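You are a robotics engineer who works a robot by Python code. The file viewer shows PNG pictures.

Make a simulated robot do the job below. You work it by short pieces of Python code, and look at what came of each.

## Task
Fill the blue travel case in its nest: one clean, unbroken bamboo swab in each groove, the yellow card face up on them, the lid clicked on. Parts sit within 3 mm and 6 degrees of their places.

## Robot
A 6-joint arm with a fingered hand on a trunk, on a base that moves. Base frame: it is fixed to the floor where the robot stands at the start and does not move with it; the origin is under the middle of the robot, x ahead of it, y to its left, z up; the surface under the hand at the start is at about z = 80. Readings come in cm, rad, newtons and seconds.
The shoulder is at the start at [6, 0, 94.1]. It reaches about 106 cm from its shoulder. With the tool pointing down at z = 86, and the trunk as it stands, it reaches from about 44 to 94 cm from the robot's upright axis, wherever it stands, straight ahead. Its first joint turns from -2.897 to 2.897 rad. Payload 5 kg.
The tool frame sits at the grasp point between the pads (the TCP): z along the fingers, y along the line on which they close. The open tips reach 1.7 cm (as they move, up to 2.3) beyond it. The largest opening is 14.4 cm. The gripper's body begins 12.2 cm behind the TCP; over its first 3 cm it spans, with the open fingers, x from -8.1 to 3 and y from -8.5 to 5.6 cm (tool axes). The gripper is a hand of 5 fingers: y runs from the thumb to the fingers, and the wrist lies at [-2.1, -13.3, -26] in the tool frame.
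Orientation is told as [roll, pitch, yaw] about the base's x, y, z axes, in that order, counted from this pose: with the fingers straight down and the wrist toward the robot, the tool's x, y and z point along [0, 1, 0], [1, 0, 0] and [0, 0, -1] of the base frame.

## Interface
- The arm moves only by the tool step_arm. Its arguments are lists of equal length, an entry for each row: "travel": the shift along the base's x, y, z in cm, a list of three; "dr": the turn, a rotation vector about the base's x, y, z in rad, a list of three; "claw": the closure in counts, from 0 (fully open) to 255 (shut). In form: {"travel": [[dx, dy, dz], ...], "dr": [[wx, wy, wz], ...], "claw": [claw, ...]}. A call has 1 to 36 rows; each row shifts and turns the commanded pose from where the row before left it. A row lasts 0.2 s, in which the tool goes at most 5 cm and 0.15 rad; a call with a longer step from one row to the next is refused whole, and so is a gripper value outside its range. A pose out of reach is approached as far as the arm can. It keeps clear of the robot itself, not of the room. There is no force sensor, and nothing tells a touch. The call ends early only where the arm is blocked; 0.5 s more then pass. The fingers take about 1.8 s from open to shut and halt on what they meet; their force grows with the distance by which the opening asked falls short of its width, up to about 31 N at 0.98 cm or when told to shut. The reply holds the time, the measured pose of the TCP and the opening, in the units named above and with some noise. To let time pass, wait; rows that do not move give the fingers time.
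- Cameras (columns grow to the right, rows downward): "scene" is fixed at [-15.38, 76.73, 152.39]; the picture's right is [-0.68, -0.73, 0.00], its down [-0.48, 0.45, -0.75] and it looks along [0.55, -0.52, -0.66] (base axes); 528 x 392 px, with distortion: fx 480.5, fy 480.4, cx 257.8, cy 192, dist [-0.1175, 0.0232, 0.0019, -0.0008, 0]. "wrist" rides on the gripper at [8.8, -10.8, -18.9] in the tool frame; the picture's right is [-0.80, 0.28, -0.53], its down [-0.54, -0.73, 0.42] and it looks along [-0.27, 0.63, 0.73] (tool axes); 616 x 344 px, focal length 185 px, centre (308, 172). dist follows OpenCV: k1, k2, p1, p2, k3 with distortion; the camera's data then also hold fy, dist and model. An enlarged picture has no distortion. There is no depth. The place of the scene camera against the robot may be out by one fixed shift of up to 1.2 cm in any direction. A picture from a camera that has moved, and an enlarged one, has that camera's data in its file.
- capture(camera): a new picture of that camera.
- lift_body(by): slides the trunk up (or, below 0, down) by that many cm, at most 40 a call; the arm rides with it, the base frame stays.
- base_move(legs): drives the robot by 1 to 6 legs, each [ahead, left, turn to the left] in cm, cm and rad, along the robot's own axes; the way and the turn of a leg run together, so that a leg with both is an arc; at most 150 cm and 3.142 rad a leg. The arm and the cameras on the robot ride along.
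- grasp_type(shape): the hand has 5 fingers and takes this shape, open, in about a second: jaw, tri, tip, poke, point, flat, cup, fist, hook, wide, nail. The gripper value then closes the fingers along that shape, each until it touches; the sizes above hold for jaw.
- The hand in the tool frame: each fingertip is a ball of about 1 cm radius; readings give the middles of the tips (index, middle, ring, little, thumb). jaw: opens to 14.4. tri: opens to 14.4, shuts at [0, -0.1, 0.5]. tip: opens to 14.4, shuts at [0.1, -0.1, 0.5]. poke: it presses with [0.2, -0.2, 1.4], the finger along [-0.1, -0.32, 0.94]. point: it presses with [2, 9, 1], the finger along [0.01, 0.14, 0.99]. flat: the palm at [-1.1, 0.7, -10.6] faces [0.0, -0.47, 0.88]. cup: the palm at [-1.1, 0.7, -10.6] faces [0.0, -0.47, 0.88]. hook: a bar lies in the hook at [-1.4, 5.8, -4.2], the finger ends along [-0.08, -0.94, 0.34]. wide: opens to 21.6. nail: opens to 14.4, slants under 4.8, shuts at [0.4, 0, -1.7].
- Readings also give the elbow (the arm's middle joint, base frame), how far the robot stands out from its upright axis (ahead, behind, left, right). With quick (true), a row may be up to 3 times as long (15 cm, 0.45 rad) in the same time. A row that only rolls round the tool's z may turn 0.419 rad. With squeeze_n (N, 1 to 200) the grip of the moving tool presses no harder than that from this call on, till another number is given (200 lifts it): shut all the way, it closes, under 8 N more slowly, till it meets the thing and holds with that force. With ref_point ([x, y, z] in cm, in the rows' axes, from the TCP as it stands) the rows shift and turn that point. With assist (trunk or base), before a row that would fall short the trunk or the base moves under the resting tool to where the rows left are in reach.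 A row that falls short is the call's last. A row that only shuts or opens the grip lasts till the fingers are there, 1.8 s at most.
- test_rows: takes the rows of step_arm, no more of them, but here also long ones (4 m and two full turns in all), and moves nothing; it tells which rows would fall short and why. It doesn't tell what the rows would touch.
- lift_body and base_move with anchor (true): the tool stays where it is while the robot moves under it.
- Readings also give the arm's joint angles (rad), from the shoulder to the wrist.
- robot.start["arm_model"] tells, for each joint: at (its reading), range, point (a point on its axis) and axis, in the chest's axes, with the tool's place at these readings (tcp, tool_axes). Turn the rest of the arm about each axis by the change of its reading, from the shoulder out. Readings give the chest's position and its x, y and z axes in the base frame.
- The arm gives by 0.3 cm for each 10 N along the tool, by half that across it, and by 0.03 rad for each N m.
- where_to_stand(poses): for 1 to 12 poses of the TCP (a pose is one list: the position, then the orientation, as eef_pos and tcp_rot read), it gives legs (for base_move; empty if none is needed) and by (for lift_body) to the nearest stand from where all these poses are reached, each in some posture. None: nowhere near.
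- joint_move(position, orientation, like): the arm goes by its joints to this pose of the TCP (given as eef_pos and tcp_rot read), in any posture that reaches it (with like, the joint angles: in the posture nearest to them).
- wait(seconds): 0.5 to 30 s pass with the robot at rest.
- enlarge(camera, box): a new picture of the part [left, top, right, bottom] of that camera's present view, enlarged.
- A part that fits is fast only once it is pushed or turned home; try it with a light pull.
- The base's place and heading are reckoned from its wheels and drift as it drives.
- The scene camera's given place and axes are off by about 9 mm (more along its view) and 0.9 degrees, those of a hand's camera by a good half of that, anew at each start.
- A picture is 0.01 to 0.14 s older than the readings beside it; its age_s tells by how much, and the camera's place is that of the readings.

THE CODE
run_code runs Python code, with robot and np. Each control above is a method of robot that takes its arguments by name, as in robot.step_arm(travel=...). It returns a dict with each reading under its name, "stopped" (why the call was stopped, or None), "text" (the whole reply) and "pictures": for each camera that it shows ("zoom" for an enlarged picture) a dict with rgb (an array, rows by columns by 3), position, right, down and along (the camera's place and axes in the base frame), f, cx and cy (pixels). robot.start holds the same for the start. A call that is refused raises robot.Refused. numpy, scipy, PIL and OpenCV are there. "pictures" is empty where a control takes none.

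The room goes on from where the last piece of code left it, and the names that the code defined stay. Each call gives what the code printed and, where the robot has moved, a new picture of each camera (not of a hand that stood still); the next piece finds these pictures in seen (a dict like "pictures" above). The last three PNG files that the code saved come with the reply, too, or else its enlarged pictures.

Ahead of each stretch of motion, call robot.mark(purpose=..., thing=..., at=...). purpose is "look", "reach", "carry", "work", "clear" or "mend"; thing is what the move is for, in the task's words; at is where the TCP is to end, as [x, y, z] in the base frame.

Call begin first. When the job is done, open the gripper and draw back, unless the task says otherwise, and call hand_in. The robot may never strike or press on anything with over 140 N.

Request:
begin()

```text
The code runs in /workdir/runs/start0.
clock: 0.0
eef_pos: [53.81, 16.44, 105.72]
tcp_rot: [-0.001, 0.001, 0.0]
width: 14.38
shape: jaw
fingertips: [[0.85, 8.16, 0.43], [-1.54, 8.22, 0.62], [-3.9, 8.33, 0.07], [-6.12, 8.11, -2.62], [0.0, -8.31, 0.25]]
joint angles: [-0.393, -0.22, 0.0, 1.831, -0.586, 1.105, 0.192]
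elbow: [2.49, -1.42, 129.26]
trunk travel left (down, up): [-35.0, 24.0]
robot x, y, heading: [-0.09, -0.08, -0.008]
stands out: [64.6, 31.9, 31.9, 31.9]
chest position: [0.06, 0.1, 94.03]
chest axes: [[1.0, 0.0, -0.0004], [0.0, 1.0, -0.0007], [0.0004, 0.0007, 1.0]]
at 0 s; pictures: scene, wrist
```

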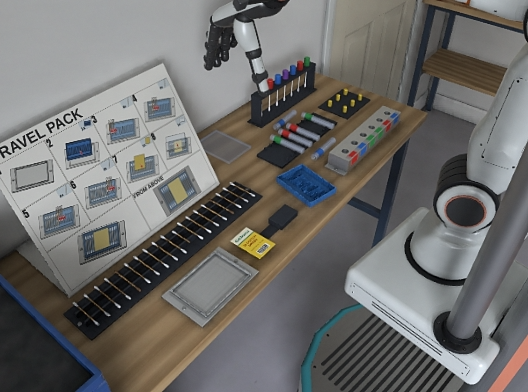

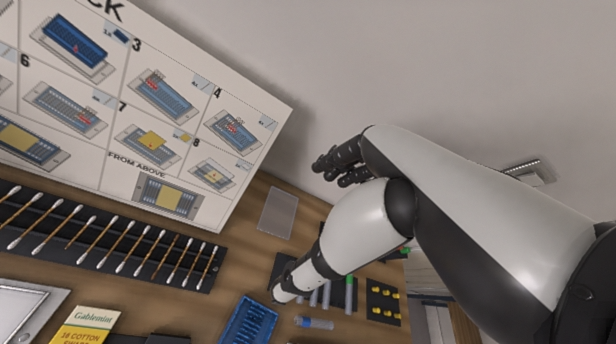

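```python
import numpy as np, cv2
from PIL import Image
print(robot.start.keys())
for k,v in robot.start.items():
    if k not in('pictures',): print(k, v)
for c,p in robot.start['pictures'].items():
    print(c,{k:v for k,v in p.items() if k!='rgb'})
def save(name,r,key='zoom'):
    p=r['pictures'][key]; Image.fromarray(p['rgb']).save(name); print(name,p['rgb'].shape,{k:v for k,v in p.items() if k!='rgb'}); return p
zA=save('a.png',robot.enlarge(camera='scene',box=[0,60,230,300]))
zB=save('b.png',robot.enlarge(camera='scene',box=[50,170,280,345]))
zC=save('c.png',robot.enlarge(camera='scene',box=[190,110,350,280]))
```

```text
dict_keys(['stopped', 'text', 'clock', 'eef_pos', 'tcp_rot', 'width', 'shape', 'fingertips', 'joint angles', 'elbow', 'trunk travel left (down, up)', 'robot x, y, heading', 'stands out', 'chest position', 'chest axes', 'pictures', 'arm_model'])
stopped None
text clock: 0.0
eef_pos: [53.81, 16.44, 105.72]
tcp_rot: [-0.001, 0.001, 0.0]
width: 14.38
shape: jaw
fingertips: [[0.85, 8.16, 0.43], [-1.54, 8.22, 0.62], [-3.9, 8.33, 0.07], [-6.12, 8.11, -2.62], [0.0, -8.31, 0.25]]
joint angles: [-0.393, -0.22, 0.0, 1.831, -0.586, 1.105, 0.192]
elbow: [2.49, -1.42, 129.26]
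trunk travel left (down, up): [-35.0, 24.0]
robot x, y, heading: [-0.09, -0.08, -0.008]
stands out: [64.6, 31.9, 31.9, 31.9]
chest position: [0.06, 0.1, 94.03]
chest axes: [[1.0, 0.0, -0.0004], [0.0, 1.0, -0.0007], [0.0004, 0.0007, 1.0]]
clock 0.0
eef_pos [53.81, 16.44, 105.72]
tcp_rot [-0.001, 0.001, 0.0]
width 14.38
shape jaw
fingertips [[0.85, 8.16, 0.43], [-1.54, 8.22, 0.62], [-3.9, 8.33, 0.07], [-6.12, 8.11, -2.62], [0.0, -8.31, 0.25]]
joint angles [-0.393, -0.22, 0.0, 1.831, -0.586, 1.105, 0.192]
elbow [2.49, -1.42, 129.26]
trunk travel left (down, up) [-35.0, 24.0]
robot x, y, heading [-0.09, -0.08, -0.008]
stands out [64.6, 31.9, 31.9, 31.9]
chest position [0.06, 0.1, 94.03]
chest axes [[1.0, 0.0, -0.0004], [0.0, 1.0, -0.0007], [0.0004, 0.0007, 1.0]]
arm_model {'at': [-0.392, -0.21991, 0.0, 1.83033, -0.58626, 1.10427, 0.19181], 'range': [[-2.86234, 2.86234], [-1.46608, 2.05949], [0.0, 0.0], [0.03491, 2.56563], [-2.86234, 2.86234], [-2.86234, 2.86234], [-3.00197, 3.00197]], 'point': [[5.97, -0.06, -17.14], [5.96, -0.07, 0.03], [3.81, -0.96, 10.38], [2.34, -1.58, 35.4], [14.61, 3.49, 38.8], [40.37, 14.13, 37.71], [44.59, 14.14, 32.12]], 'axis': [[0.0004, 0.0007, -1.0], [-0.382, 0.9242, 0.0005], [0.0, 0.0, 0.0], [-0.382, 0.9242, 0.0005], [0.9235, 0.3817, -0.0389], [0.169, 0.8507, -0.4978], [0.602, 0.0011, -0.7985]], 'slides': [False, False, False, False, False, False, False], 'tcp': [53.71, 16.3, 11.7], 'tool_axes': [[-0.0003, 1.0, 0.0011], [1.0, 0.0003, 0.0003], [0.0003, 0.0011, -1.0]]}
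scene {'position': array([-15.38,  76.73, 152.39]), 'right': array([-0.6845, -0.729 ,  0.    ]), 'down': array([-0.4786,  0.4494, -0.7544]), 'along': array([ 0.5499, -0.5164, -0.6565]), 'f': 480.5, 'cx': 257.8, 'cy': 192.0, 'fy': 480.4, 'dist': array([-0.1175,  0.0232,  0.0019, -0.0008,  0.    ]), 'model': 'radial', 'age_s': 0.097}
wrist {'position': array([ 42.99,  25.28, 124.62]), 'right': array([ 0.2857, -0.7947,  0.5357]), 'down': array([-0.7237, -0.5453, -0.4229]), 'along': array([ 0.6281, -0.2668, -0.7309]), 'f': 184.8, 'cx': 308.0, 'cy': 172.0, 'age_s': 0.052}
a.png (393, 528, 3) {'position': array([-15.38,  76.73, 152.39]), 'right': array([-0.6845, -0.729 ,  0.    ]), 'down': array([-0.4786,  0.4494, -0.7544]), 'along': array([ 0.5499, -0.5164, -0.6565]), 'f': 754.1, 'cx': 453.7, 'cy': 217.0, 'age_s': 0.097}
b.png (393, 528, 3) {'position': array([-15.38,  76.73, 152.39]), 'right': array([-0.6845, -0.729 ,  0.    ]), 'down': array([-0.4786,  0.4494, -0.7544]), 'along': array([ 0.5499, -0.5164, -0.6565]), 'f': 1045.8, 'cx': 472.8, 'cy': 49.2, 'age_s': 0.097}
c.png (393, 528, 3) {'position': array([-15.38,  76.73, 152.39]), 'right': array([-0.6845, -0.729 ,  0.    ]), 'down': array([-0.4786,  0.4494, -0.7544]), 'along': array([ 0.5499, -0.5164, -0.6565]), 'f': 1100.7, 'cx': 235.5, 'cy': 189.5, 'age_s': 0.097}
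at 0 s; pictures: a.png, b.png, c.png
```

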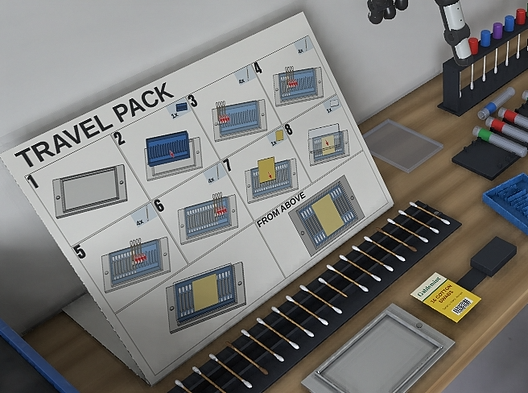

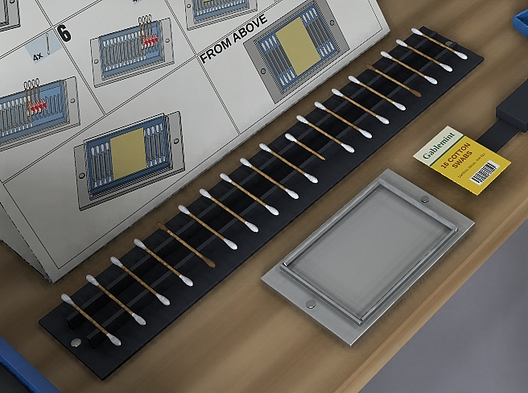

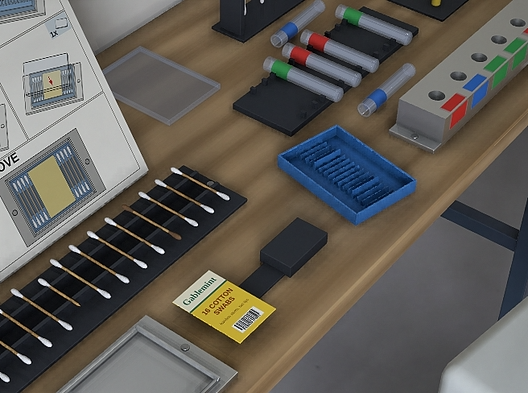

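```python
z=save('a.png',robot.enlarge(camera='scene',box=[0,125,110,207]))
z=save('b.png',robot.enlarge(camera='scene',box=[95,85,205,167]))
z=save('c.png',robot.enlarge(camera='scene',box=[25,185,145,275]))
```

```text
a.png (393, 528, 3) {'position': array([-15.38,  76.73, 152.39]), 'right': array([-0.6845, -0.729 ,  0.    ]), 'down': array([-0.4786,  0.4494, -0.7544]), 'along': array([ 0.5499, -0.5164, -0.6565]), 'f': 2150.8, 'cx': 1196.4, 'cy': 318.4, 'age_s': 0.097}
b.png (393, 528, 3) {'position': array([-15.38,  76.73, 152.39]), 'right': array([-0.6845, -0.729 ,  0.    ]), 'down': array([-0.4786,  0.4494, -0.7544]), 'along': array([ 0.5499, -0.5164, -0.6565]), 'f': 2239.3, 'cx': 774.0, 'cy': 509.4, 'age_s': 0.097}
c.png (393, 528, 3) {'position': array([-15.38,  76.73, 152.39]), 'right': array([-0.6845, -0.729 ,  0.    ]), 'down': array([-0.4786,  0.4494, -0.7544]), 'along': array([ 0.5499, -0.5164, -0.6565]), 'f': 2008.2, 'cx': 1002.1, 'cy': 33.6, 'age_s': 0.097}
at 0 s; pictures: a.png, b.png, c.png
```

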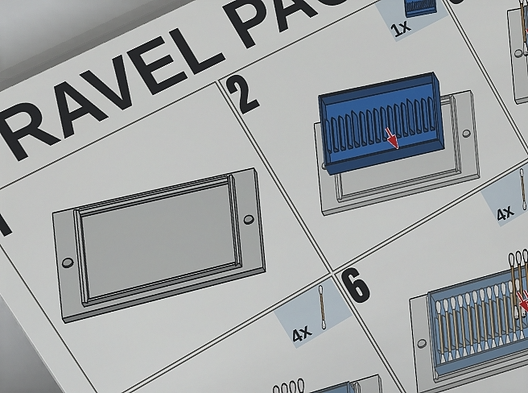

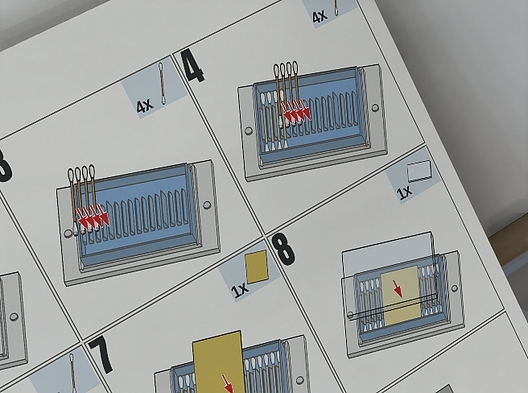

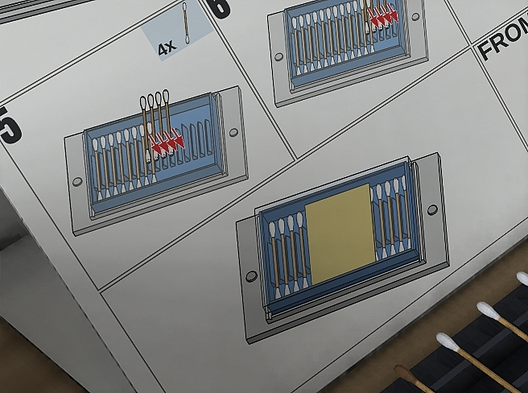

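```python
z=save('a.png',robot.enlarge(camera='scene',box=[120,145,220,220]))
z=save('b.png',robot.enlarge(camera='scene',box=[262,155,350,220]))
z=save('c.png',robot.enlarge(camera='scene',box=[218,200,306,266]))
```

```text
a.png (393, 528, 3) {'position': array([-15.38,  76.73, 152.39]), 'right': array([-0.6845, -0.729 ,  0.    ]), 'down': array([-0.4786,  0.4494, -0.7544]), 'along': array([ 0.5499, -0.5164, -0.6565]), 'f': 2489.2, 'cx': 722.7, 'cy': 246.5, 'age_s': 0.097}
b.png (393, 528, 3) {'position': array([-15.38,  76.73, 152.39]), 'right': array([-0.6845, -0.729 ,  0.    ]), 'down': array([-0.4786,  0.4494, -0.7544]), 'along': array([ 0.5499, -0.5164, -0.6565]), 'f': 2866.3, 'cx': -25.4, 'cy': 223.7, 'age_s': 0.097}
c.png (393, 528, 3) {'position': array([-15.38,  76.73, 152.39]), 'right': array([-0.6845, -0.729 ,  0.    ]), 'down': array([-0.4786,  0.4494, -0.7544]), 'along': array([ 0.5499, -0.5164, -0.6565]), 'f': 2850.6, 'cx': 238.8, 'cy': -47.7, 'age_s': 0.097}
at 0 s; pictures: a.png, b.png, c.png
```

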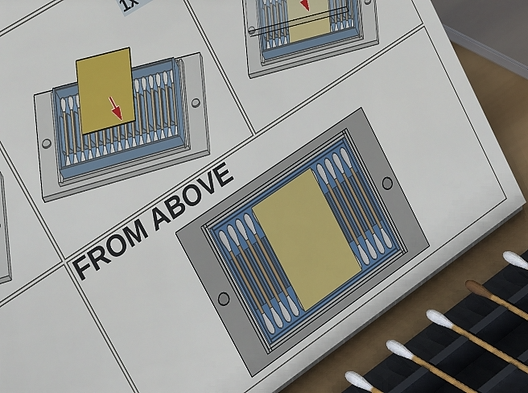

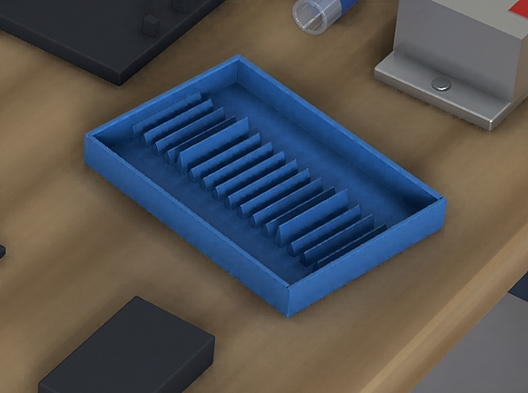

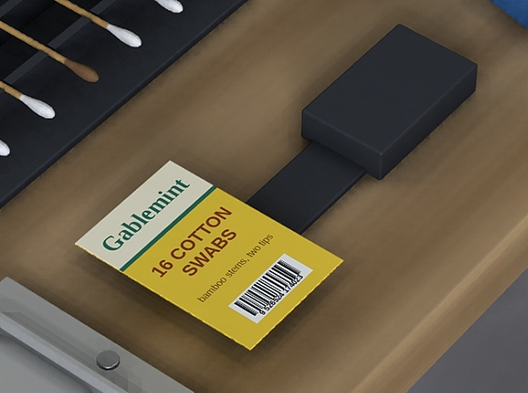

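```python
zCase=robot.enlarge(camera='scene',box=[262,155,350,220])['pictures']['zoom']
zCard=robot.enlarge(camera='scene',box=[218,200,306,266])['pictures']['zoom']
zNest=save('a.png',robot.enlarge(camera='scene',box=[155,243,265,330]))
zLid=save('b.png',robot.enlarge(camera='scene',box=[180,113,268,179]))
zR1=save('c.png',robot.enlarge(camera='scene',box=[55,265,160,345]))
```

```text
a.png (393, 528, 3) {'position': array([-15.38,  76.73, 152.39]), 'right': array([-0.6845, -0.729 ,  0.    ]), 'down': array([-0.4786,  0.4494, -0.7544]), 'along': array([ 0.5499, -0.5164, -0.6565]), 'f': 2125.8, 'cx': 478.2, 'cy': -225.9, 'age_s': 0.097}
b.png (393, 528, 3) {'position': array([-15.38,  76.73, 152.39]), 'right': array([-0.6845, -0.729 ,  0.    ]), 'down': array([-0.4786,  0.4494, -0.7544]), 'along': array([ 0.5499, -0.5164, -0.6565]), 'f': 2835.4, 'cx': 464.7, 'cy': 469.7, 'age_s': 0.097}
c.png (393, 528, 3) {'position': array([-15.38,  76.73, 152.39]), 'right': array([-0.6845, -0.729 ,  0.    ]), 'down': array([-0.4786,  0.4494, -0.7544]), 'along': array([ 0.5499, -0.5164, -0.6565]), 'f': 2241.7, 'cx': 981.2, 'cy': -342.7, 'age_s': 0.097}
at 0 s; pictures: a.png, b.png, c.png
```

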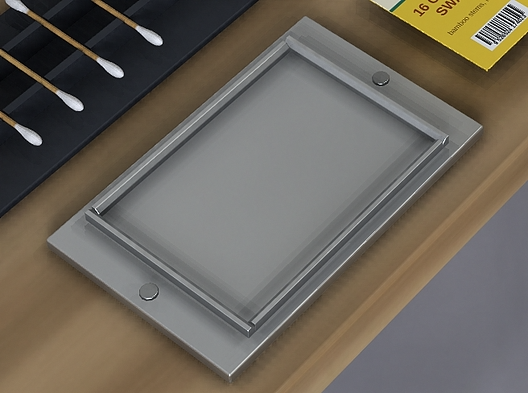

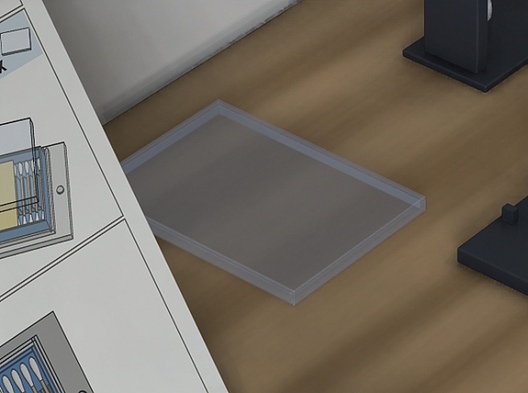

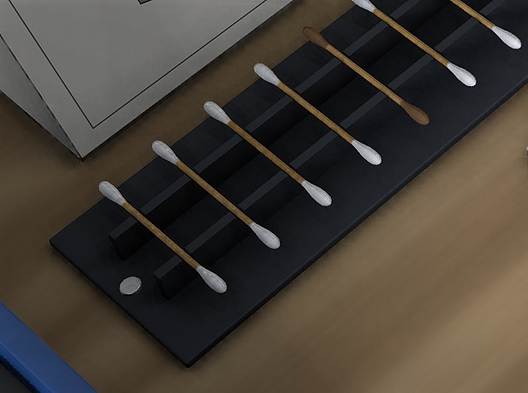

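```python
zR2=save('a.png',robot.enlarge(camera='scene',box=[105,232,193,298]))
zR3=save('b.png',robot.enlarge(camera='scene',box=[150,200,238,266]))
zR4=save('c.png',robot.enlarge(camera='scene',box=[185,172,273,238]))
```

```text
a.png (393, 528, 3) {'position': array([-15.38,  76.73, 152.39]), 'right': array([-0.6845, -0.729 ,  0.    ]), 'down': array([-0.4786,  0.4494, -0.7544]), 'along': array([ 0.5499, -0.5164, -0.6565]), 'f': 2794.7, 'cx': 904.3, 'cy': -233.4, 'age_s': 0.097}
b.png (393, 528, 3) {'position': array([-15.38,  76.73, 152.39]), 'right': array([-0.6845, -0.729 ,  0.    ]), 'down': array([-0.4786,  0.4494, -0.7544]), 'along': array([ 0.5499, -0.5164, -0.6565]), 'f': 2839.2, 'cx': 643.4, 'cy': -47.5, 'age_s': 0.097}
c.png (393, 528, 3) {'position': array([-15.38,  76.73, 152.39]), 'right': array([-0.6845, -0.729 ,  0.    ]), 'down': array([-0.4786,  0.4494, -0.7544]), 'along': array([ 0.5499, -0.5164, -0.6565]), 'f': 2850.6, 'cx': 435.2, 'cy': 119.2, 'age_s': 0.097}
at 0 s; pictures: a.png, b.png, c.png
```

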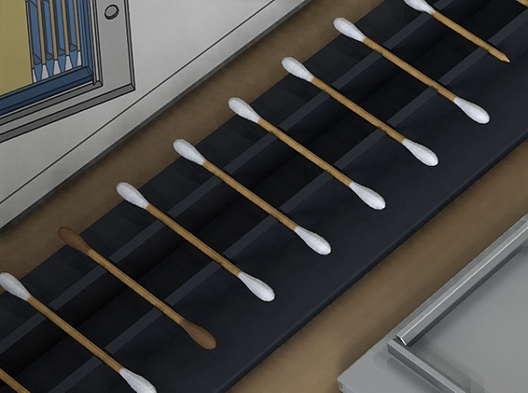

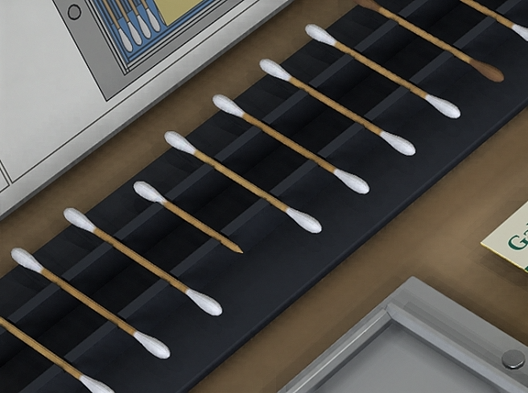

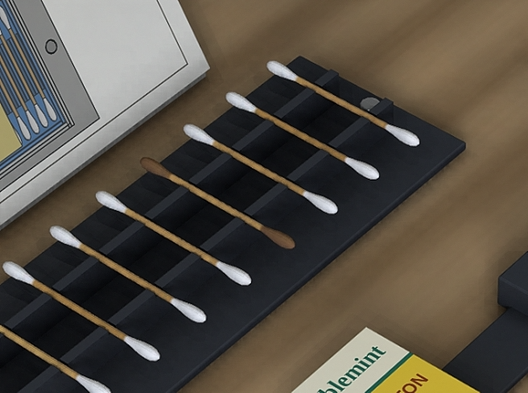

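```python
def ray(p,u,v):
    d=p['along']+p['right']*(u-p['cx'])/p['f']+p['down']*(v-p['cy'])/p['f']
    return np.array(p['position'],float), d/np.linalg.norm(d)
def onz(p,u,v,z):
    o,d=ray(p,u,v); return o+d*(z-o[2])/d[2]
def proj(p,X):
    X=np.atleast_2d(X)-p['position']; w=X@p['along']
    return np.c_[p['cx']+p['f']*(X@p['right'])/w, p['cy']+p['f']*(X@p['down'])/w]
def tri(obs):
    A=np.zeros((3,3));b=np.zeros(3)
    for p,u,v in obs:
        o,d=ray(p,u,v);M=np.eye(3)-np.outer(d,d);A+=M;b+=M@o
    X=np.linalg.solve(A,b)
    return X,[np.linalg.norm(np.cross(X-ray(p,u,v)[0],ray(p,u,v)[1])) for p,u,v in obs]
np.set_printoptions(precision=2,suppress=True,linewidth=160)
print('nest',[onz(zNest,*q,80.4) for q in [(47,240),(305,16),(483,126),(229,376)]])
print('nest rim',[onz(zNest,*q,81) for q in [(85,212),(289,37),(449,137),(249,331)]])
print('case',[onz(zCase,*q,81.8) for q in [(85,135),(240,55),(445,198),(289,287)]], onz(zCase,289,317,80))
print('card',[onz(zCard,*q,82) for q in [(75,244),(171,161),(343,261),(250,350)]])
print('lid',[onz(zLid,*q,80.8) for q in [(219,99),(426,197),(294,291)]],onz(zLid,294,305,80))
print('rack',[onz(zR1,*q,80.4) for q in [(50,241),(188,362)]],[onz(zR4,*q,80.4) for q in [(301,56),(466,143)]])
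print('sw',onz(zR1,101,184,82),onz(zR1,226,290,82),onz(zR4,268,63,82),onz(zR4,419,142,82))
w0=robot.start['pictures']['wrist']
wA=save('a.png',robot.enlarge(camera='wrist',box=[0,170,240,310]))
wB=save('b.png',robot.enlarge(camera='wrist',box=[0,260,150,344]))
wC=save('c.png',robot.enlarge(camera='wrist',box=[150,175,400,344]))
```

```text
nest [array([35.76, 53.08, 80.4 ]), array([38.07, 37.37, 80.4 ]), array([27.84, 35.86, 80.4 ]), array([25.54, 51.6 , 80.4 ])]
nest rim [array([35.44, 51.32, 81.  ]), array([37.14, 39.03, 81.  ]), array([28.04, 37.67, 81.  ]), array([26.27, 49.98, 81.  ])]
case [array([44.64, 14.48, 81.8 ]), array([43.98,  6.34, 81.8 ]), array([32.62,  7.19, 81.8 ]), array([33.3 , 15.23, 81.8 ])] [33.43 14.9  80.  ]
card [array([36.45, 35.62, 82.  ]), array([37.15, 30.63, 82.  ]), array([29.73, 29.59, 82.  ]), array([29.02, 34.54, 82.  ])]
lid [array([70.83, 11.03, 80.8 ]), array([58.82,  9.34, 80.8 ]), array([57.66, 17.85, 80.8 ])] [57.75 17.82 80.  ]
rack [array([44.51, 68.58, 80.4 ]), array([36.31, 67.29, 80.4 ])] [array([51.32, 21.36, 80.4 ]), array([43.11, 20.19, 80.4 ])]
sw [44.24 66.21 82.  ] [36.87 65.07 82.  ] [50.39 23.8  82.  ] [43.05 22.69 82.  ]
a.png (344, 616, 3) {'position': array([ 42.99,  25.28, 124.62]), 'right': array([ 0.29, -0.79,  0.54]), 'down': array([-0.72, -0.55, -0.42]), 'along': array([ 0.63, -0.27, -0.73]), 'f': 454.2, 'cx': 756.8, 'cy': 4.9, 'age_s': 0.052}
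b.png (344, 616, 3) {'position': array([ 42.99,  25.28, 124.62]), 'right': array([ 0.29, -0.79,  0.54]), 'down': array([-0.72, -0.55, -0.42]), 'along': array([ 0.63, -0.27, -0.73]), 'f': 757.0, 'cx': 1261.3, 'cy': -360.4, 'age_s': 0.052}
c.png (344, 616, 3) {'position': array([ 42.99,  25.28, 124.62]), 'right': array([ 0.29, -0.79,  0.54]), 'down': array([-0.72, -0.55, -0.42]), 'along': array([ 0.63, -0.27, -0.73]), 'f': 376.2, 'cx': 375.2, 'cy': -6.1, 'age_s': 0.052}
at 0 s; pictures: a.png, b.png, c.png
```

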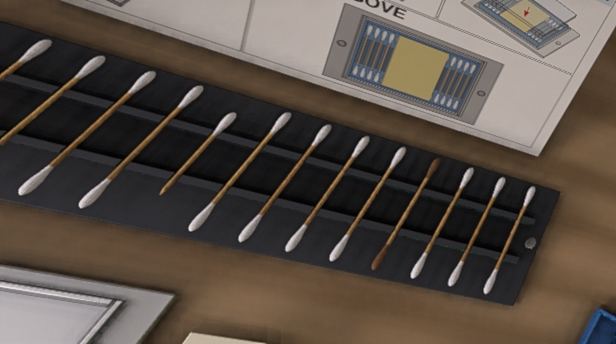

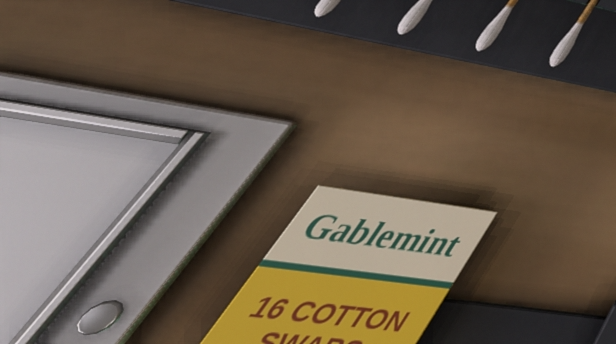

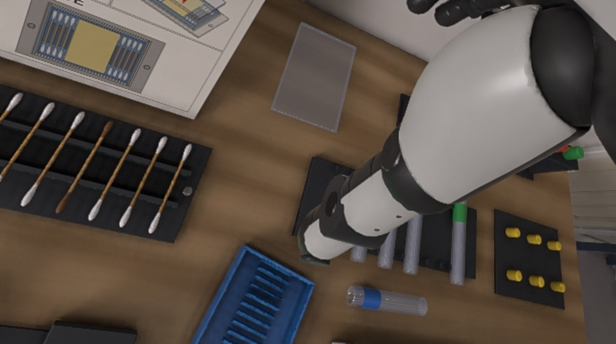

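```python
print('rack corner far',tri([(zR4,301,56),(wA,559,191)]))
print('rack corner near',tri([(zR4,466,143),(wA,514,302)]))
print('screw',tri([(zR4,369,103),(wA,530,243)]))
print('head',tri([(zR4,281,71),(wA,529,195)]))
print('head',tri([(zR4,404,136),(wA,490,283)]))
print('broken tip',tri([(zR3,242,253),(wA,160,194)]))
print('nest corner',tri([(zNest,305,16),(wB,292,122)]))
print('nest screw',tri([(zNest,381,77),(wB,100,316)]))
print('nest rim',tri([(zNest,289,37),(wB,207,133)]))
print('card',tri([(zCard,75,244),(wB,318,185)]),tri([(zCard,171,161),(wB,497,212)]))
print('case',tri([(zCase,85,135),(wC,245,244)]),tri([(zCase,240,55),(wC,314,283)]))
print('lid',tri([(zLid,219,99),(wC,302,23)]),tri([(zLid,426,197),(wC,356,47)]),tri([(zLid,294,291),(wC,336,131)]))
print('poster BR',tri([(zR4,210,68),(wA,537,155)]))
s0=robot.start['pictures']['scene']
def und(u,v,p=s0):
    K=np.array([[p['f'],0,p['cx']],[0,p['fy'],p['cy']],[0,0,1]])
    q=cv2.undistortPoints(np.array([[[u,v]]],float),K,p['dist'],P=K)[0,0]; return q
print('poster TR',tri([(s0,*und(163,62)),(w0,293,109)]))
print('poster BL',onz(zR1,80,155,80.3))
print('table edge',onz(zNest,320,392,80),onz(zCase,385,392,80),onz(zCase,527,255,80))
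z=save('a.png',robot.enlarge(camera='wrist',box=[235,180,325,245]))
z=save('b.png',robot.enlarge(camera='wrist',box=[205,285,308,344]))
z=save('c.png',robot.enlarge(camera='wrist',box=[100,300,203,344]))
```

```text
rack corner far (array([51.69, 20.11, 79.47]), [np.float64(0.727718568322274), np.float64(0.727718568322265)])
rack corner near (array([43.48, 18.9 , 79.52]), [np.float64(0.6827700626614329), np.float64(0.6827700626614503)])
screw (array([47.4, 20.2, 79.8]), [np.float64(0.8216689150109923), np.float64(0.821668915010989)])
head (array([50.28, 22.26, 80.77]), [np.float64(0.7717066170059763), np.float64(0.7717066170059729)])
head (array([44.06, 21.43, 81.  ]), [np.float64(0.8028867339537378), np.float64(0.8028867339537381)])
broken tip (array([42.09, 40.76, 80.72]), [np.float64(0.6268925907265469), np.float64(0.6268925907265326)])
nest corner (array([38.12, 36.53, 79.68]), [np.float64(0.657593807335804), np.float64(0.6575938073358162)])
nest screw (array([32.83, 36.53, 79.95]), [np.float64(0.6370532761062015), np.float64(0.6370532761061869)])
nest rim (array([37.3, 38.1, 80.1]), [np.float64(0.6729868872425139), np.float64(0.6729868872425036)])
card (array([36.99, 34.33, 80.63]), [np.float64(0.6746918865638486), np.float64(0.674691886563843)]) (array([37.71, 29.21, 80.67]), [np.float64(0.694889271908754), np.float64(0.6948892719087549)])
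case (array([45.15, 12.95, 80.86]), [np.float64(0.7182495501624696), np.float64(0.7182495501624707)]) (array([44.32,  4.89, 81.23]), [np.float64(0.7605322376486764), np.float64(0.7605322376486835)])
lid (array([63.56, 18.07, 88.05]), [np.float64(1.2978079752012341), np.float64(1.2978079752012242)]) (array([70.18,  4.64, 74.4 ]), [np.float64(4.417390618210399), np.float64(4.4173906182104306)]) (array([62.83,  8.5 , 74.25]), [np.float64(4.114338334325763), np.float64(4.114338334325774)])
poster BR (array([53.51, 23.32, 79.49]), [np.float64(0.7293841620999515), np.float64(0.7293841620999559)])
poster TR (array([ 70.14,  24.86, 105.  ]), [np.float64(0.39083807899909884), np.float64(0.390838078999088)])
poster BL [47.51 65.92 80.3 ]
table edge [22.79 49.33 80.  ] [28.4  15.33 80.  ] [29.57  5.73 80.  ]
a.png (344, 616, 3) {'position': array([ 42.99,  25.28, 124.62]), 'right': array([ 0.29, -0.79,  0.54]), 'down': array([-0.72, -0.55, -0.42]), 'along': array([ 0.63, -0.27, -0.73]), 'f': 978.2, 'cx': 456.2, 'cy': -42.3, 'age_s': 0.052}
b.png (344, 616, 3) {'position': array([ 42.99,  25.28, 124.62]), 'right': array([ 0.29, -0.79,  0.54]), 'down': array([-0.72, -0.55, -0.42]), 'along': array([ 0.63, -0.27, -0.73]), 'f': 1077.7, 'cx': 608.3, 'cy': -658.8, 'age_s': 0.052}
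c.png (344, 616, 3) {'position': array([ 42.99,  25.28, 124.62]), 'right': array([ 0.29, -0.79,  0.54]), 'down': array([-0.72, -0.55, -0.42]), 'along': array([ 0.63, -0.27, -0.73]), 'f': 1105.4, 'cx': 1244.0, 'cy': -684.7, 'age_s': 0.052}
at 0 s; pictures: a.png, b.png, c.png
```

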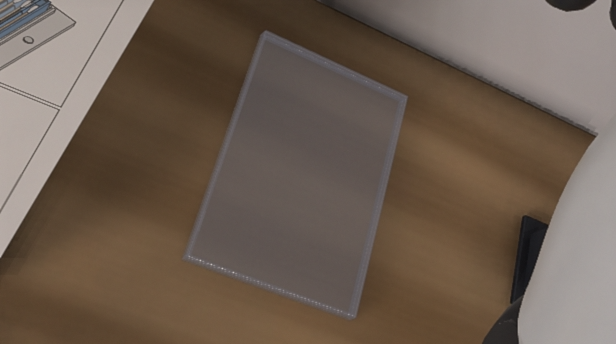

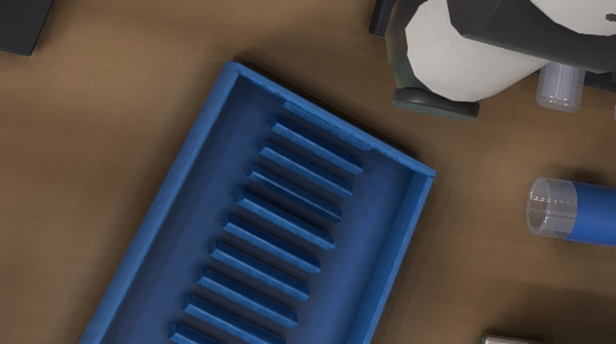

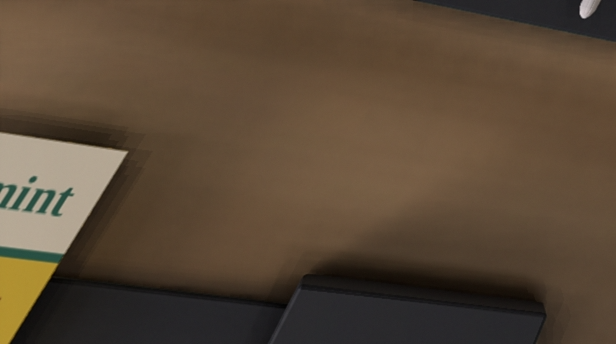

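```python
from scipy.spatial.transform import Rotation as Rot
from scipy.optimize import least_squares
R0=np.array([[0,1,0],[1,0,0],[0,0,-1.]]).T
def Rof(rpy): return Rot.from_euler('xyz',rpy).as_matrix()@R0
D=np.deg2rad
AM=robot.start['arm_model']
def fk(q,chest=np.array([0.06,0.1,94.03]),pts=False):
    T=np.eye(4);P=[]
    for i in range(7):
        a=np.array(AM['axis'][i]);p=np.array(AM['point'][i])
        P.append((T@np.r_[p,1])[:3]+chest)
        if np.linalg.norm(a)<.5: continue
        R=Rot.from_rotvec(a/np.linalg.norm(a)*(q[i]-AM['at'][i])).as_matrix()
        M=np.eye(4);M[:3,:3]=R;M[:3,3]=p-R@p;T=T@M
    pos=(T@np.r_[AM['tcp'],1])[:3]+chest; R=T[:3,:3]@np.array(AM['tool_axes']).T
    return (pos,R,P) if pts else (pos,R)
def ik(pos,rpy,q0,chest=np.array([0.06,0.1,94.03])):
    idx=[0,1,3,4,5,6];Rt=Rof(rpy)
    def f(x):
        q=np.zeros(7);q[idx]=x;p,R=fk(q,chest)
        return np.r_[p-pos,30*Rot.from_matrix(R@Rt.T).as_rotvec()]
    rg=np.array(AM['range'])[idx]
    s=least_squares(f,np.clip(np.array(q0)[idx],rg[:,0]+1e-3,rg[:,1]-1e-3),bounds=(rg[:,0],rg[:,1]))
    q=np.zeros(7);q[idx]=s.x;return q,np.linalg.norm(s.fun)
q0=robot.start['joint angles']
for nm,p,y in [('caseA',[39,10,82],-4),('caseB',[39,10,82],86),('caseC',[39,10,82],176),('caseD',[39,10,82],-94),('nest8',[32,44,82],8),('nest98',[32,44,82],98),('rackL',[40.5,65,82],98),('rackR',[47,22,82],98),('card',[33,32,82],98),('lid98',[64,13,81],98),('lid8',[64,13,81],8)]:
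    q,e=ik(np.array(p),[0,0,D(y)],q0)
    print(nm,q,round(e,2), robot.where_to_stand(poses=[p+[0,0,D(y)]])['text'].replace('\n',' | '))
```

```text
caseA [-0.42 -0.46  0.    2.57 -0.71  0.68  0.69] 2.98 legs: [[-7.5, 0.0, 0.0]] | by: 0.0
caseB [ 0.1  -0.13  0.    2.35  0.39  1.28 -2.37] 0.0 legs: [] | by: 0.0
caseC [-0.43  0.13  0.    2.07 -0.36  1.66 -3.  ] 10.12 legs: [] | by: 0.0
caseD [-0.64  0.01  0.    2.2  -0.99  1.69  1.96] 0.0 legs: [] | by: 0.0
nest8 [-1.25  0.08  0.    2.12 -1.09  0.95  1.41] 0.0 legs: [] | by: 0.0
nest98 [-0.8   0.11  0.    2.09  0.62  0.81 -1.71] 0.0 legs: [] | by: 0.0
rackL [-0.93  0.67  0.    1.27  0.37  0.94 -1.37] 0.0 legs: [[0.0, 7.5, 0.0]] | by: 0.0
rackR [-0.2   0.17  0.    2.01  0.41  1.25 -2.27] 0.0 legs: [] | by: 0.0
card [-0.55 -0.07  0.    2.29  0.58  0.97 -1.97] 0.0 legs: [] | by: 0.0
lid98 [-0.    0.6   0.    1.41  0.21  1.55 -2.41] 0.0 legs: [[7.5, 0.0, 0.0]] | by: 0.0
lid8 [-0.2   0.19  0.    2.01 -0.21  0.34  0.07] 0.0 legs: [] | by: 0.0
at 0 s; pictures: scene, wrist
```

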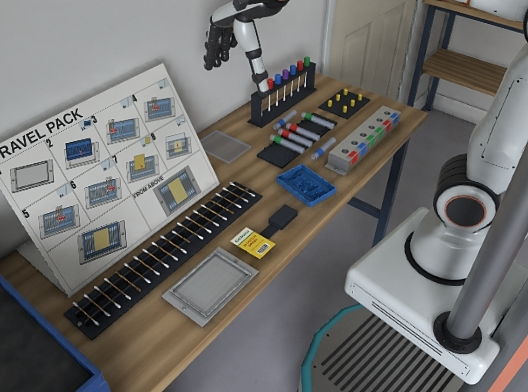

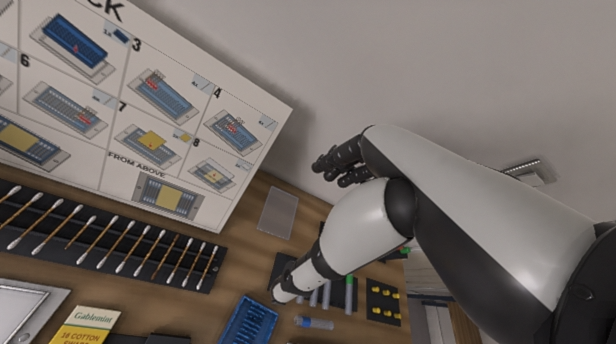

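```python
def test(wps,start=None):
    p=np.array(start[:3] if start is not None else robot.start['eef_pos'],float); R=Rof(start[3:] if start is not None else robot.start['tcp_rot'])
    tr=[];dr=[]
    for w in wps:
        Rn=Rof(w[3:]); tr.append((np.array(w[:3])-p).tolist()); dr.append(Rot.from_matrix(Rn@R.T).as_rotvec().tolist()); p=np.array(w[:3],float);R=Rn
    r=robot.test_rows(travel=tr,dr=dr,claw=[0]*len(tr)); print(r['text'])
test([[39,10,92,0,0,D(86)],[39,10,81,0,0,D(86)],[39,10,90,0,0,D(86)],[32,44,90,0,0,D(8)],[32,44,81,0,0,D(8)],[32,44,88,0,0,D(8)],[40.5,65,86,0,0,D(98)],[40.5,65,81,0,0,D(98)]])
test([[39,10,92,0,0,D(86)],[47,22,81,0,0,D(98)],[40.5,65,81,0,0,D(98)],[32,48,82,0,0,D(98)],[32,38,82,0,0,D(98)],[33,31,81,0,0,D(98)],[64,13,88,0,0,D(98)],[64,13,81,0,0,D(98)]])
test([[39,10,92,0,0,D(86)],[64,13,88,0,0,D(8)],[64,13,81,0,0,D(8)]])
```

```text
every row is in reach
fingertips at the last pose, as now bent (base frame): [[38.4, 72.8, 80.5], [40.9, 73.3, 80.4], [43.2, 73.7, 81.0], [45.4, 73.7, 83.6], [41.6, 56.7, 80.7]]
every row is in reach
fingertips at the last pose, as now bent (base frame): [[61.9, 20.8, 80.5], [64.4, 21.3, 80.4], [66.7, 21.7, 81.0], [68.9, 21.7, 83.6], [65.1, 4.7, 80.7]]
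every row is in reach
fingertips at the last pose, as now bent (base frame): [[71.8, 15.0, 80.5], [72.3, 12.5, 80.4], [72.7, 10.2, 81.0], [72.7, 8.0, 83.6], [55.7, 11.8, 80.7]]
at 0 s; pictures: scene, wrist
```

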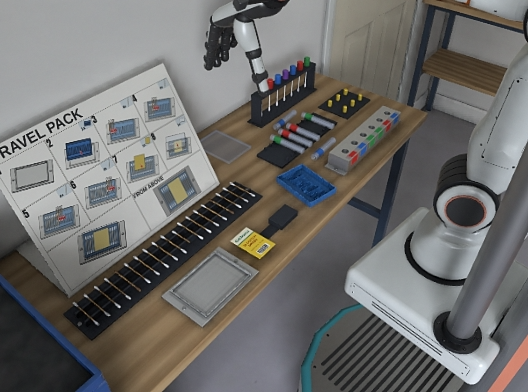

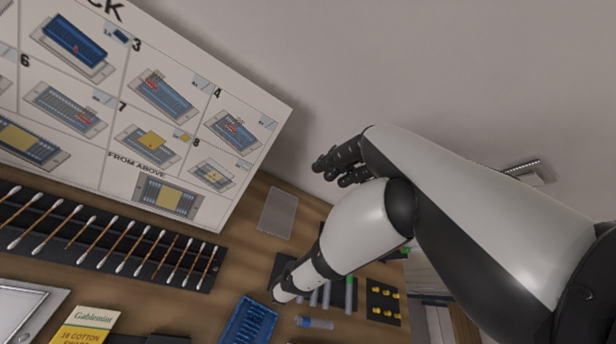

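```python
import time,pickle,io,contextlib
def mosaic(cam,box=None,k=5):
    W,H=(616,344) if cam=='wrist' else (528,392)
    f0,cx0,cy0=(184.8,308,172) if cam=='wrist' else (480.5,257.8,192)
    if box is None: box=[0,0,W,H]
    tw,th=W/k,H/k
    l,t,r,b=box
    nx=max(1,int(np.ceil((r-l-tw)/(tw*0.9)))+1); ny=max(1,int(np.ceil((b-t-th)/(th*0.9)))+1)
    xs=np.linspace(l,max(l,r-tw),nx); ys=np.linspace(t,max(t,b-th),ny)
    tiles=[]
    for y in ys:
        for x in xs:
            x=min(x,W-tw);y=min(y,H-th)
            tiles.append(robot.enlarge(camera=cam,box=[float(x),float(y),float(x+tw),float(y+th)])['pictures']['zoom'])
    F=f0*k
    ext=np.array([[(0-p['cx'])/p['f'],(0-p['cy'])/p['f'],(p['rgb'].shape[1]-p['cx'])/p['f'],(p['rgb'].shape[0]-p['cy'])/p['f']] for p in tiles])*F
    cx=-np.floor(ext[:,0].min());cy=-np.floor(ext[:,1].min())
    w=int(ext[:,2].max()+cx);h=int(ext[:,3].max()+cy)
    acc=np.zeros((h,w,3),np.float32);ws=np.zeros((h,w),np.float32)
    for p in tiles:
        s=F/p['f']; hh,ww=p['rgb'].shape[:2]
        # continuous coords: pixel i covers [i,i+1]
        M=np.array([[s,0,cx-s*p['cx']+0.5*s-0.5],[0,s,cy-s*p['cy']+0.5*s-0.5]])
        wx=np.minimum(np.arange(ww),np.arange(ww)[::-1])+0.1;wy=np.minimum(np.arange(hh),np.arange(hh)[::-1])+0.1
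        wt=np.minimum(np.outer(np.minimum(wy,15),np.minimum(wx,15)),225).astype(np.float32)
        wt=cv2.warpAffine(wt,M,(w,h))
        acc+=cv2.warpAffine(p['rgb'].astype(np.float32),M,(w,h),flags=cv2.INTER_CUBIC,borderMode=cv2.BORDER_REPLICATE)*wt[...,None];ws+=wt
    out={'rgb':np.clip(acc/np.maximum(ws,1e-6)[...,None],0,255).astype(np.uint8),'f':F,'cx':cx,'cy':cy,'cam':cam,'n':len(tiles)}
    for kk in('position','right','down','along'): out[kk]=np.mean([p[kk] for p in tiles],0)
    out['sd']=np.std([p['position'] for p in tiles],0)
    return out
t=time.time()
V={}
V['w0']=mosaic('wrist',[0,150,420,344],5); print(time.time()-t,V['w0']['n'],V['w0']['rgb'].shape,V['w0']['sd'])
V['s0']=mosaic('scene',[50,110,350,345],6); print(time.time()-t,V['s0']['n'],V['s0']['rgb'].shape)
Image.fromarray(V['w0']['rgb']).save('a.png');Image.fromarray(V['s0']['rgb']).save('b.png')
print(robot.enlarge(camera='wrist',box=[100,200,223.2,268.8])['text'])
```

```text
12.744792699813843 16 (969, 2099, 3) [0. 0. 0.]
26.8800630569458 16 (1459, 1852, 3)
5.00 times; it has an f, cx and cy of its own
at 0 s; pictures: b.png
```

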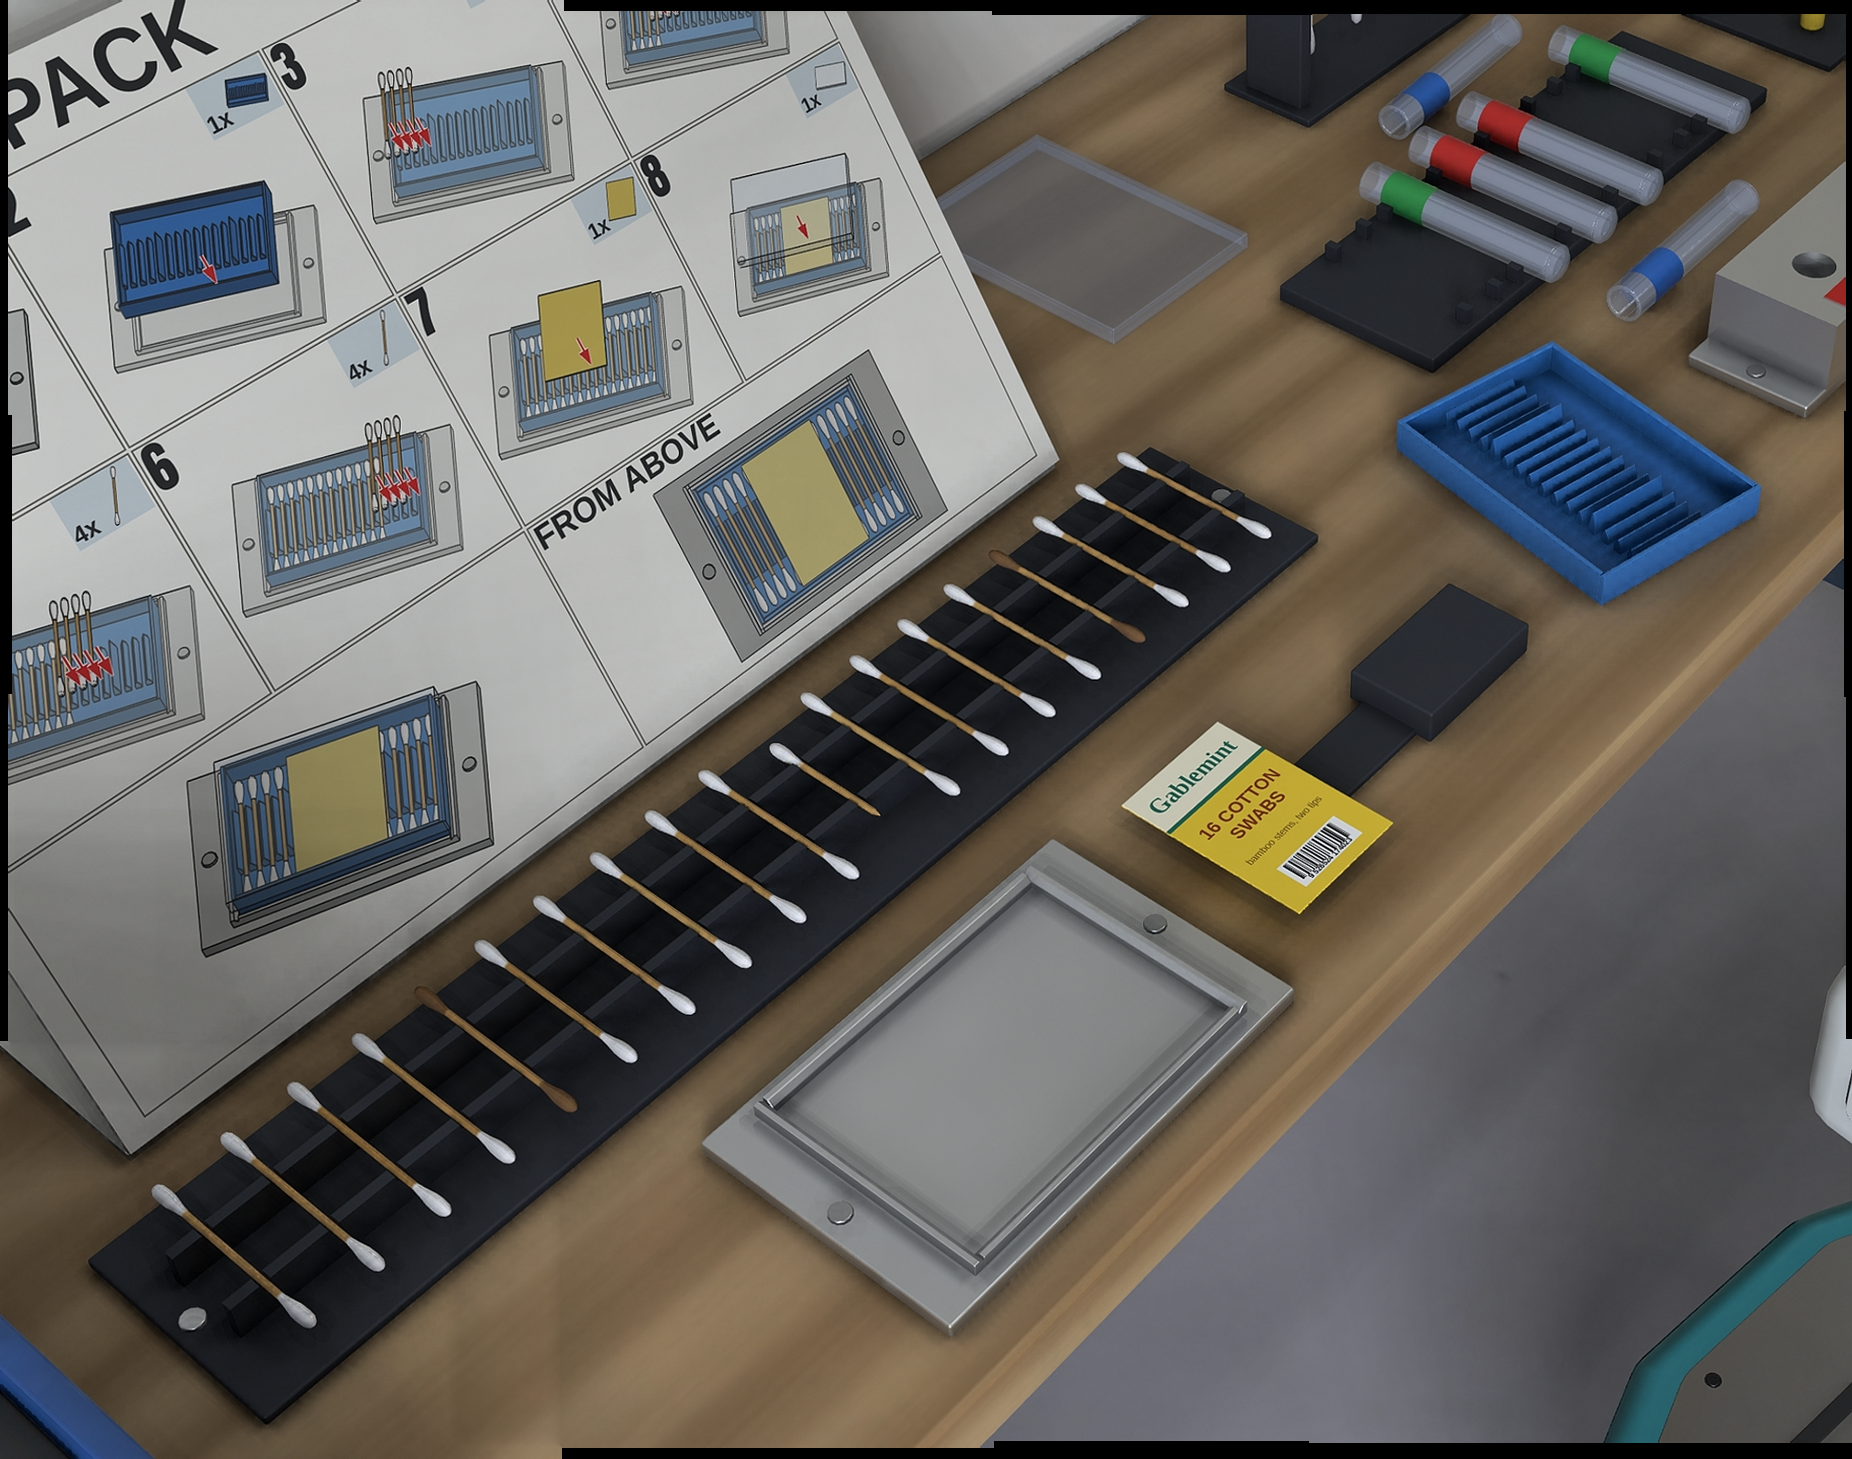

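```python
class S: pass
S.p=np.array(robot.start['eef_pos'],float); S.R=Rof([0,0,0]); S.claw=0; S.last=robot.start; S.log=[]
def rows_to(wps,vmax=3.5,wmax=0.13,p=None,R=None,c=None):
    """wps: list of (pos,rpy or R,claw or None[,vmax]); smooth start and stop for each leg"""
    p=S.p.copy() if p is None else p; R=S.R.copy() if R is None else R; c=S.claw if c is None else c
    tr=[];dr=[];cl=[]
    for w in wps:
        pn=np.array(w[0],float); Rn=np.array(w[1]) if np.ndim(w[1])==2 else Rof(w[1]); cn=c if w[2] is None else w[2]
        v=w[3] if len(w)>3 else vmax
        rv=Rot.from_matrix(Rn@R.T).as_rotvec(); d=pn-p
        n=max(1,int(np.ceil(max(np.linalg.norm(d)/v,np.linalg.norm(rv)/wmax)-1e-6)))
        wt=np.ones(n)
        if n>=3: wt=np.r_[0.5,np.ones(n-1),0.5]
        wt/=wt.sum(); cs=np.cumsum(wt)
        for a,s in zip(wt,cs):
            tr.append((d*a).tolist());dr.append((rv*a).tolist());cl.append(int(round(c+(cn-c)*s)))
        p,R,c=pn,Rn,cn
    return tr,dr,cl,p,R,c
def report(r):
    print('t',r['clock'],'pos',r['eef_pos'],'rot',r['tcp_rot'],'w',r['width'],'cmd',S.p,'stopped',r['stopped'])
def send(tr,dr,cl,**kw):
    r=robot.step_arm(travel=tr,dr=dr,claw=cl,**kw)
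    for t,w in zip(tr,dr):
        S.p=S.p+np.array(t); S.R=Rot.from_rotvec(w).as_matrix()@S.R
    S.claw=cl[-1]; S.last=r; S.log.append((S.p.copy(),S.R.copy(),{k:v for k,v in r.items() if k!='pictures'})); report(r)
    if r['stopped']: print(r['text']); raise RuntimeError('stopped')
    return r
def go(wps,vmax=3.5,wmax=0.13,**kw):
    tr,dr,cl,*_=rows_to(wps,vmax,wmax); return send(tr,dr,cl,**kw)
def snap(name,box=None,k=4,cam='wrist'):
    m=mosaic(cam,box,k); m['tcp']=np.array(S.last['eef_pos']); m['rpy']=np.array(S.last['tcp_rot']); m['cmd']=(S.p.copy(),S.R.copy()); m['tips']=np.array(S.last['fingertips']); V[name]=m; return m
def show(m,fn='a.png',crop=None,scale=None):
    im=m['rgb'] if isinstance(m,dict) else m
    if crop is not None: im=im[max(0,crop[1]):crop[3],max(0,crop[0]):crop[2]]
    if scale is None: scale=min(1,1900/max(im.shape[:2]))
    if scale!=1: im=cv2.resize(im,None,fx=scale,fy=scale,interpolation=cv2.INTER_CUBIC if scale>1 else cv2.INTER_AREA)
    Image.fromarray(im).save(fn); print(fn,'scale',scale,'crop',crop)
V['w0']['tcp']=np.array(robot.start['eef_pos']);V['w0']['rpy']=np.array(robot.start['tcp_rot']);V['w0']['cmd']=(S.p.copy(),S.R.copy())
robot.mark(purpose='reach',thing='blue travel case',at=[39,9.5,81])
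r=go([([45,12.5,98],[0,0,D(45)],0)])
print(r['text'])
```

```text
t 2.0 pos [44.97, 12.58, 97.99] rot [-0.006, -0.004, 0.791] w 14.38 cmd [45.  12.5 98. ] stopped None
clock: 2.0
eef_pos: [44.97, 12.58, 97.99]
tcp_rot: [-0.006, -0.004, 0.791]
width: 14.38
shape: jaw
fingertips: [[0.85, 8.16, 0.43], [-1.54, 8.22, 0.62], [-3.9, 8.33, 0.07], [-6.12, 8.11, -2.62], [0.0, -8.31, 0.25]]
joint angles: [-0.052, -0.398, 0.0, 2.164, 0.234, 1.089, -1.258]
elbow: [-4.3, -0.34, 128.3]
joints allow a turn about the tool's z of: [4.538, -1.396]
trunk travel left (down, up): [-35.0, 24.0]
robot x, y, heading: [-0.09, -0.08, -0.008]
stands out: [56.4, 31.9, 31.9, 31.9]
chest position: [0.04, 0.08, 94.03]
chest axes: [[1.0, 0.0, -0.0002], [0.0, 1.0, -0.0006], [0.0002, 0.0006, 1.0]]
at 2 s; pictures: scene, wrist
```

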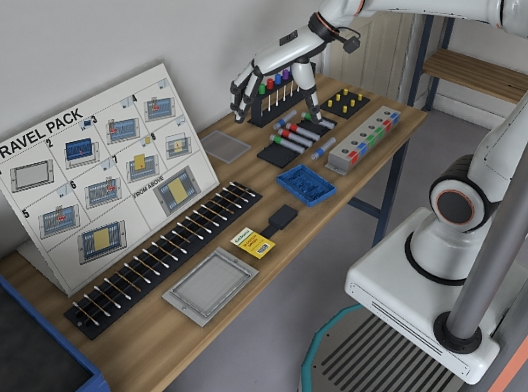

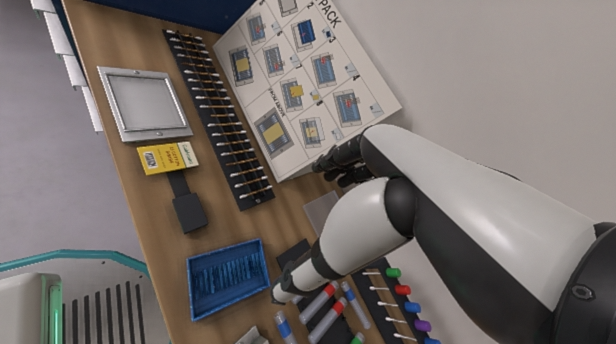

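```python
np.set_printoptions(precision=3,suppress=True,linewidth=170)
m=snap('w1',[85,10,345,330],5); show(m)
for i in range(3):
    c=robot.capture(camera='wrist'); p=c['pictures']['wrist']; print(c.keys(),p['position'],p['right']*10,p['along']*10)
print(m['position'],m['right']*10,m['along']*10)
for nm in('w0','w1'):
    m=V[nm];R=Rof(m['rpy']);print(R.T@(m['position']-m['tcp']),R.T@m['right'],R.T@m['down'],R.T@m['along'])
```

```text
a.png scale 1 crop None
dict_keys(['stopped', 'text', 'taken', 'pictures']) [ 30.99  11.27 116.83] [ 7.616 -3.571  5.408] [ 6.366  2.565 -7.273]
dict_keys(['stopped', 'text', 'taken', 'pictures']) [ 30.99  11.27 116.83] [ 7.616 -3.571  5.408] [ 6.366  2.565 -7.273]
dict_keys(['stopped', 'text', 'taken', 'pictures']) [ 30.99  11.27 116.83] [ 7.616 -3.571  5.408] [ 6.366  2.565 -7.273]
[ 30.99  11.27 116.83] [ 7.616 -3.571  5.408] [ 6.366  2.565 -7.273]
[  8.821 -10.839 -18.898] [-0.795  0.285 -0.535] [-0.545 -0.723  0.424] [-0.266  0.629  0.731]
[  8.906 -10.686 -18.937] [-0.796  0.284 -0.535] [-0.543 -0.725  0.423] [-0.268  0.627  0.731]
at 2 s; pictures: a.png
```

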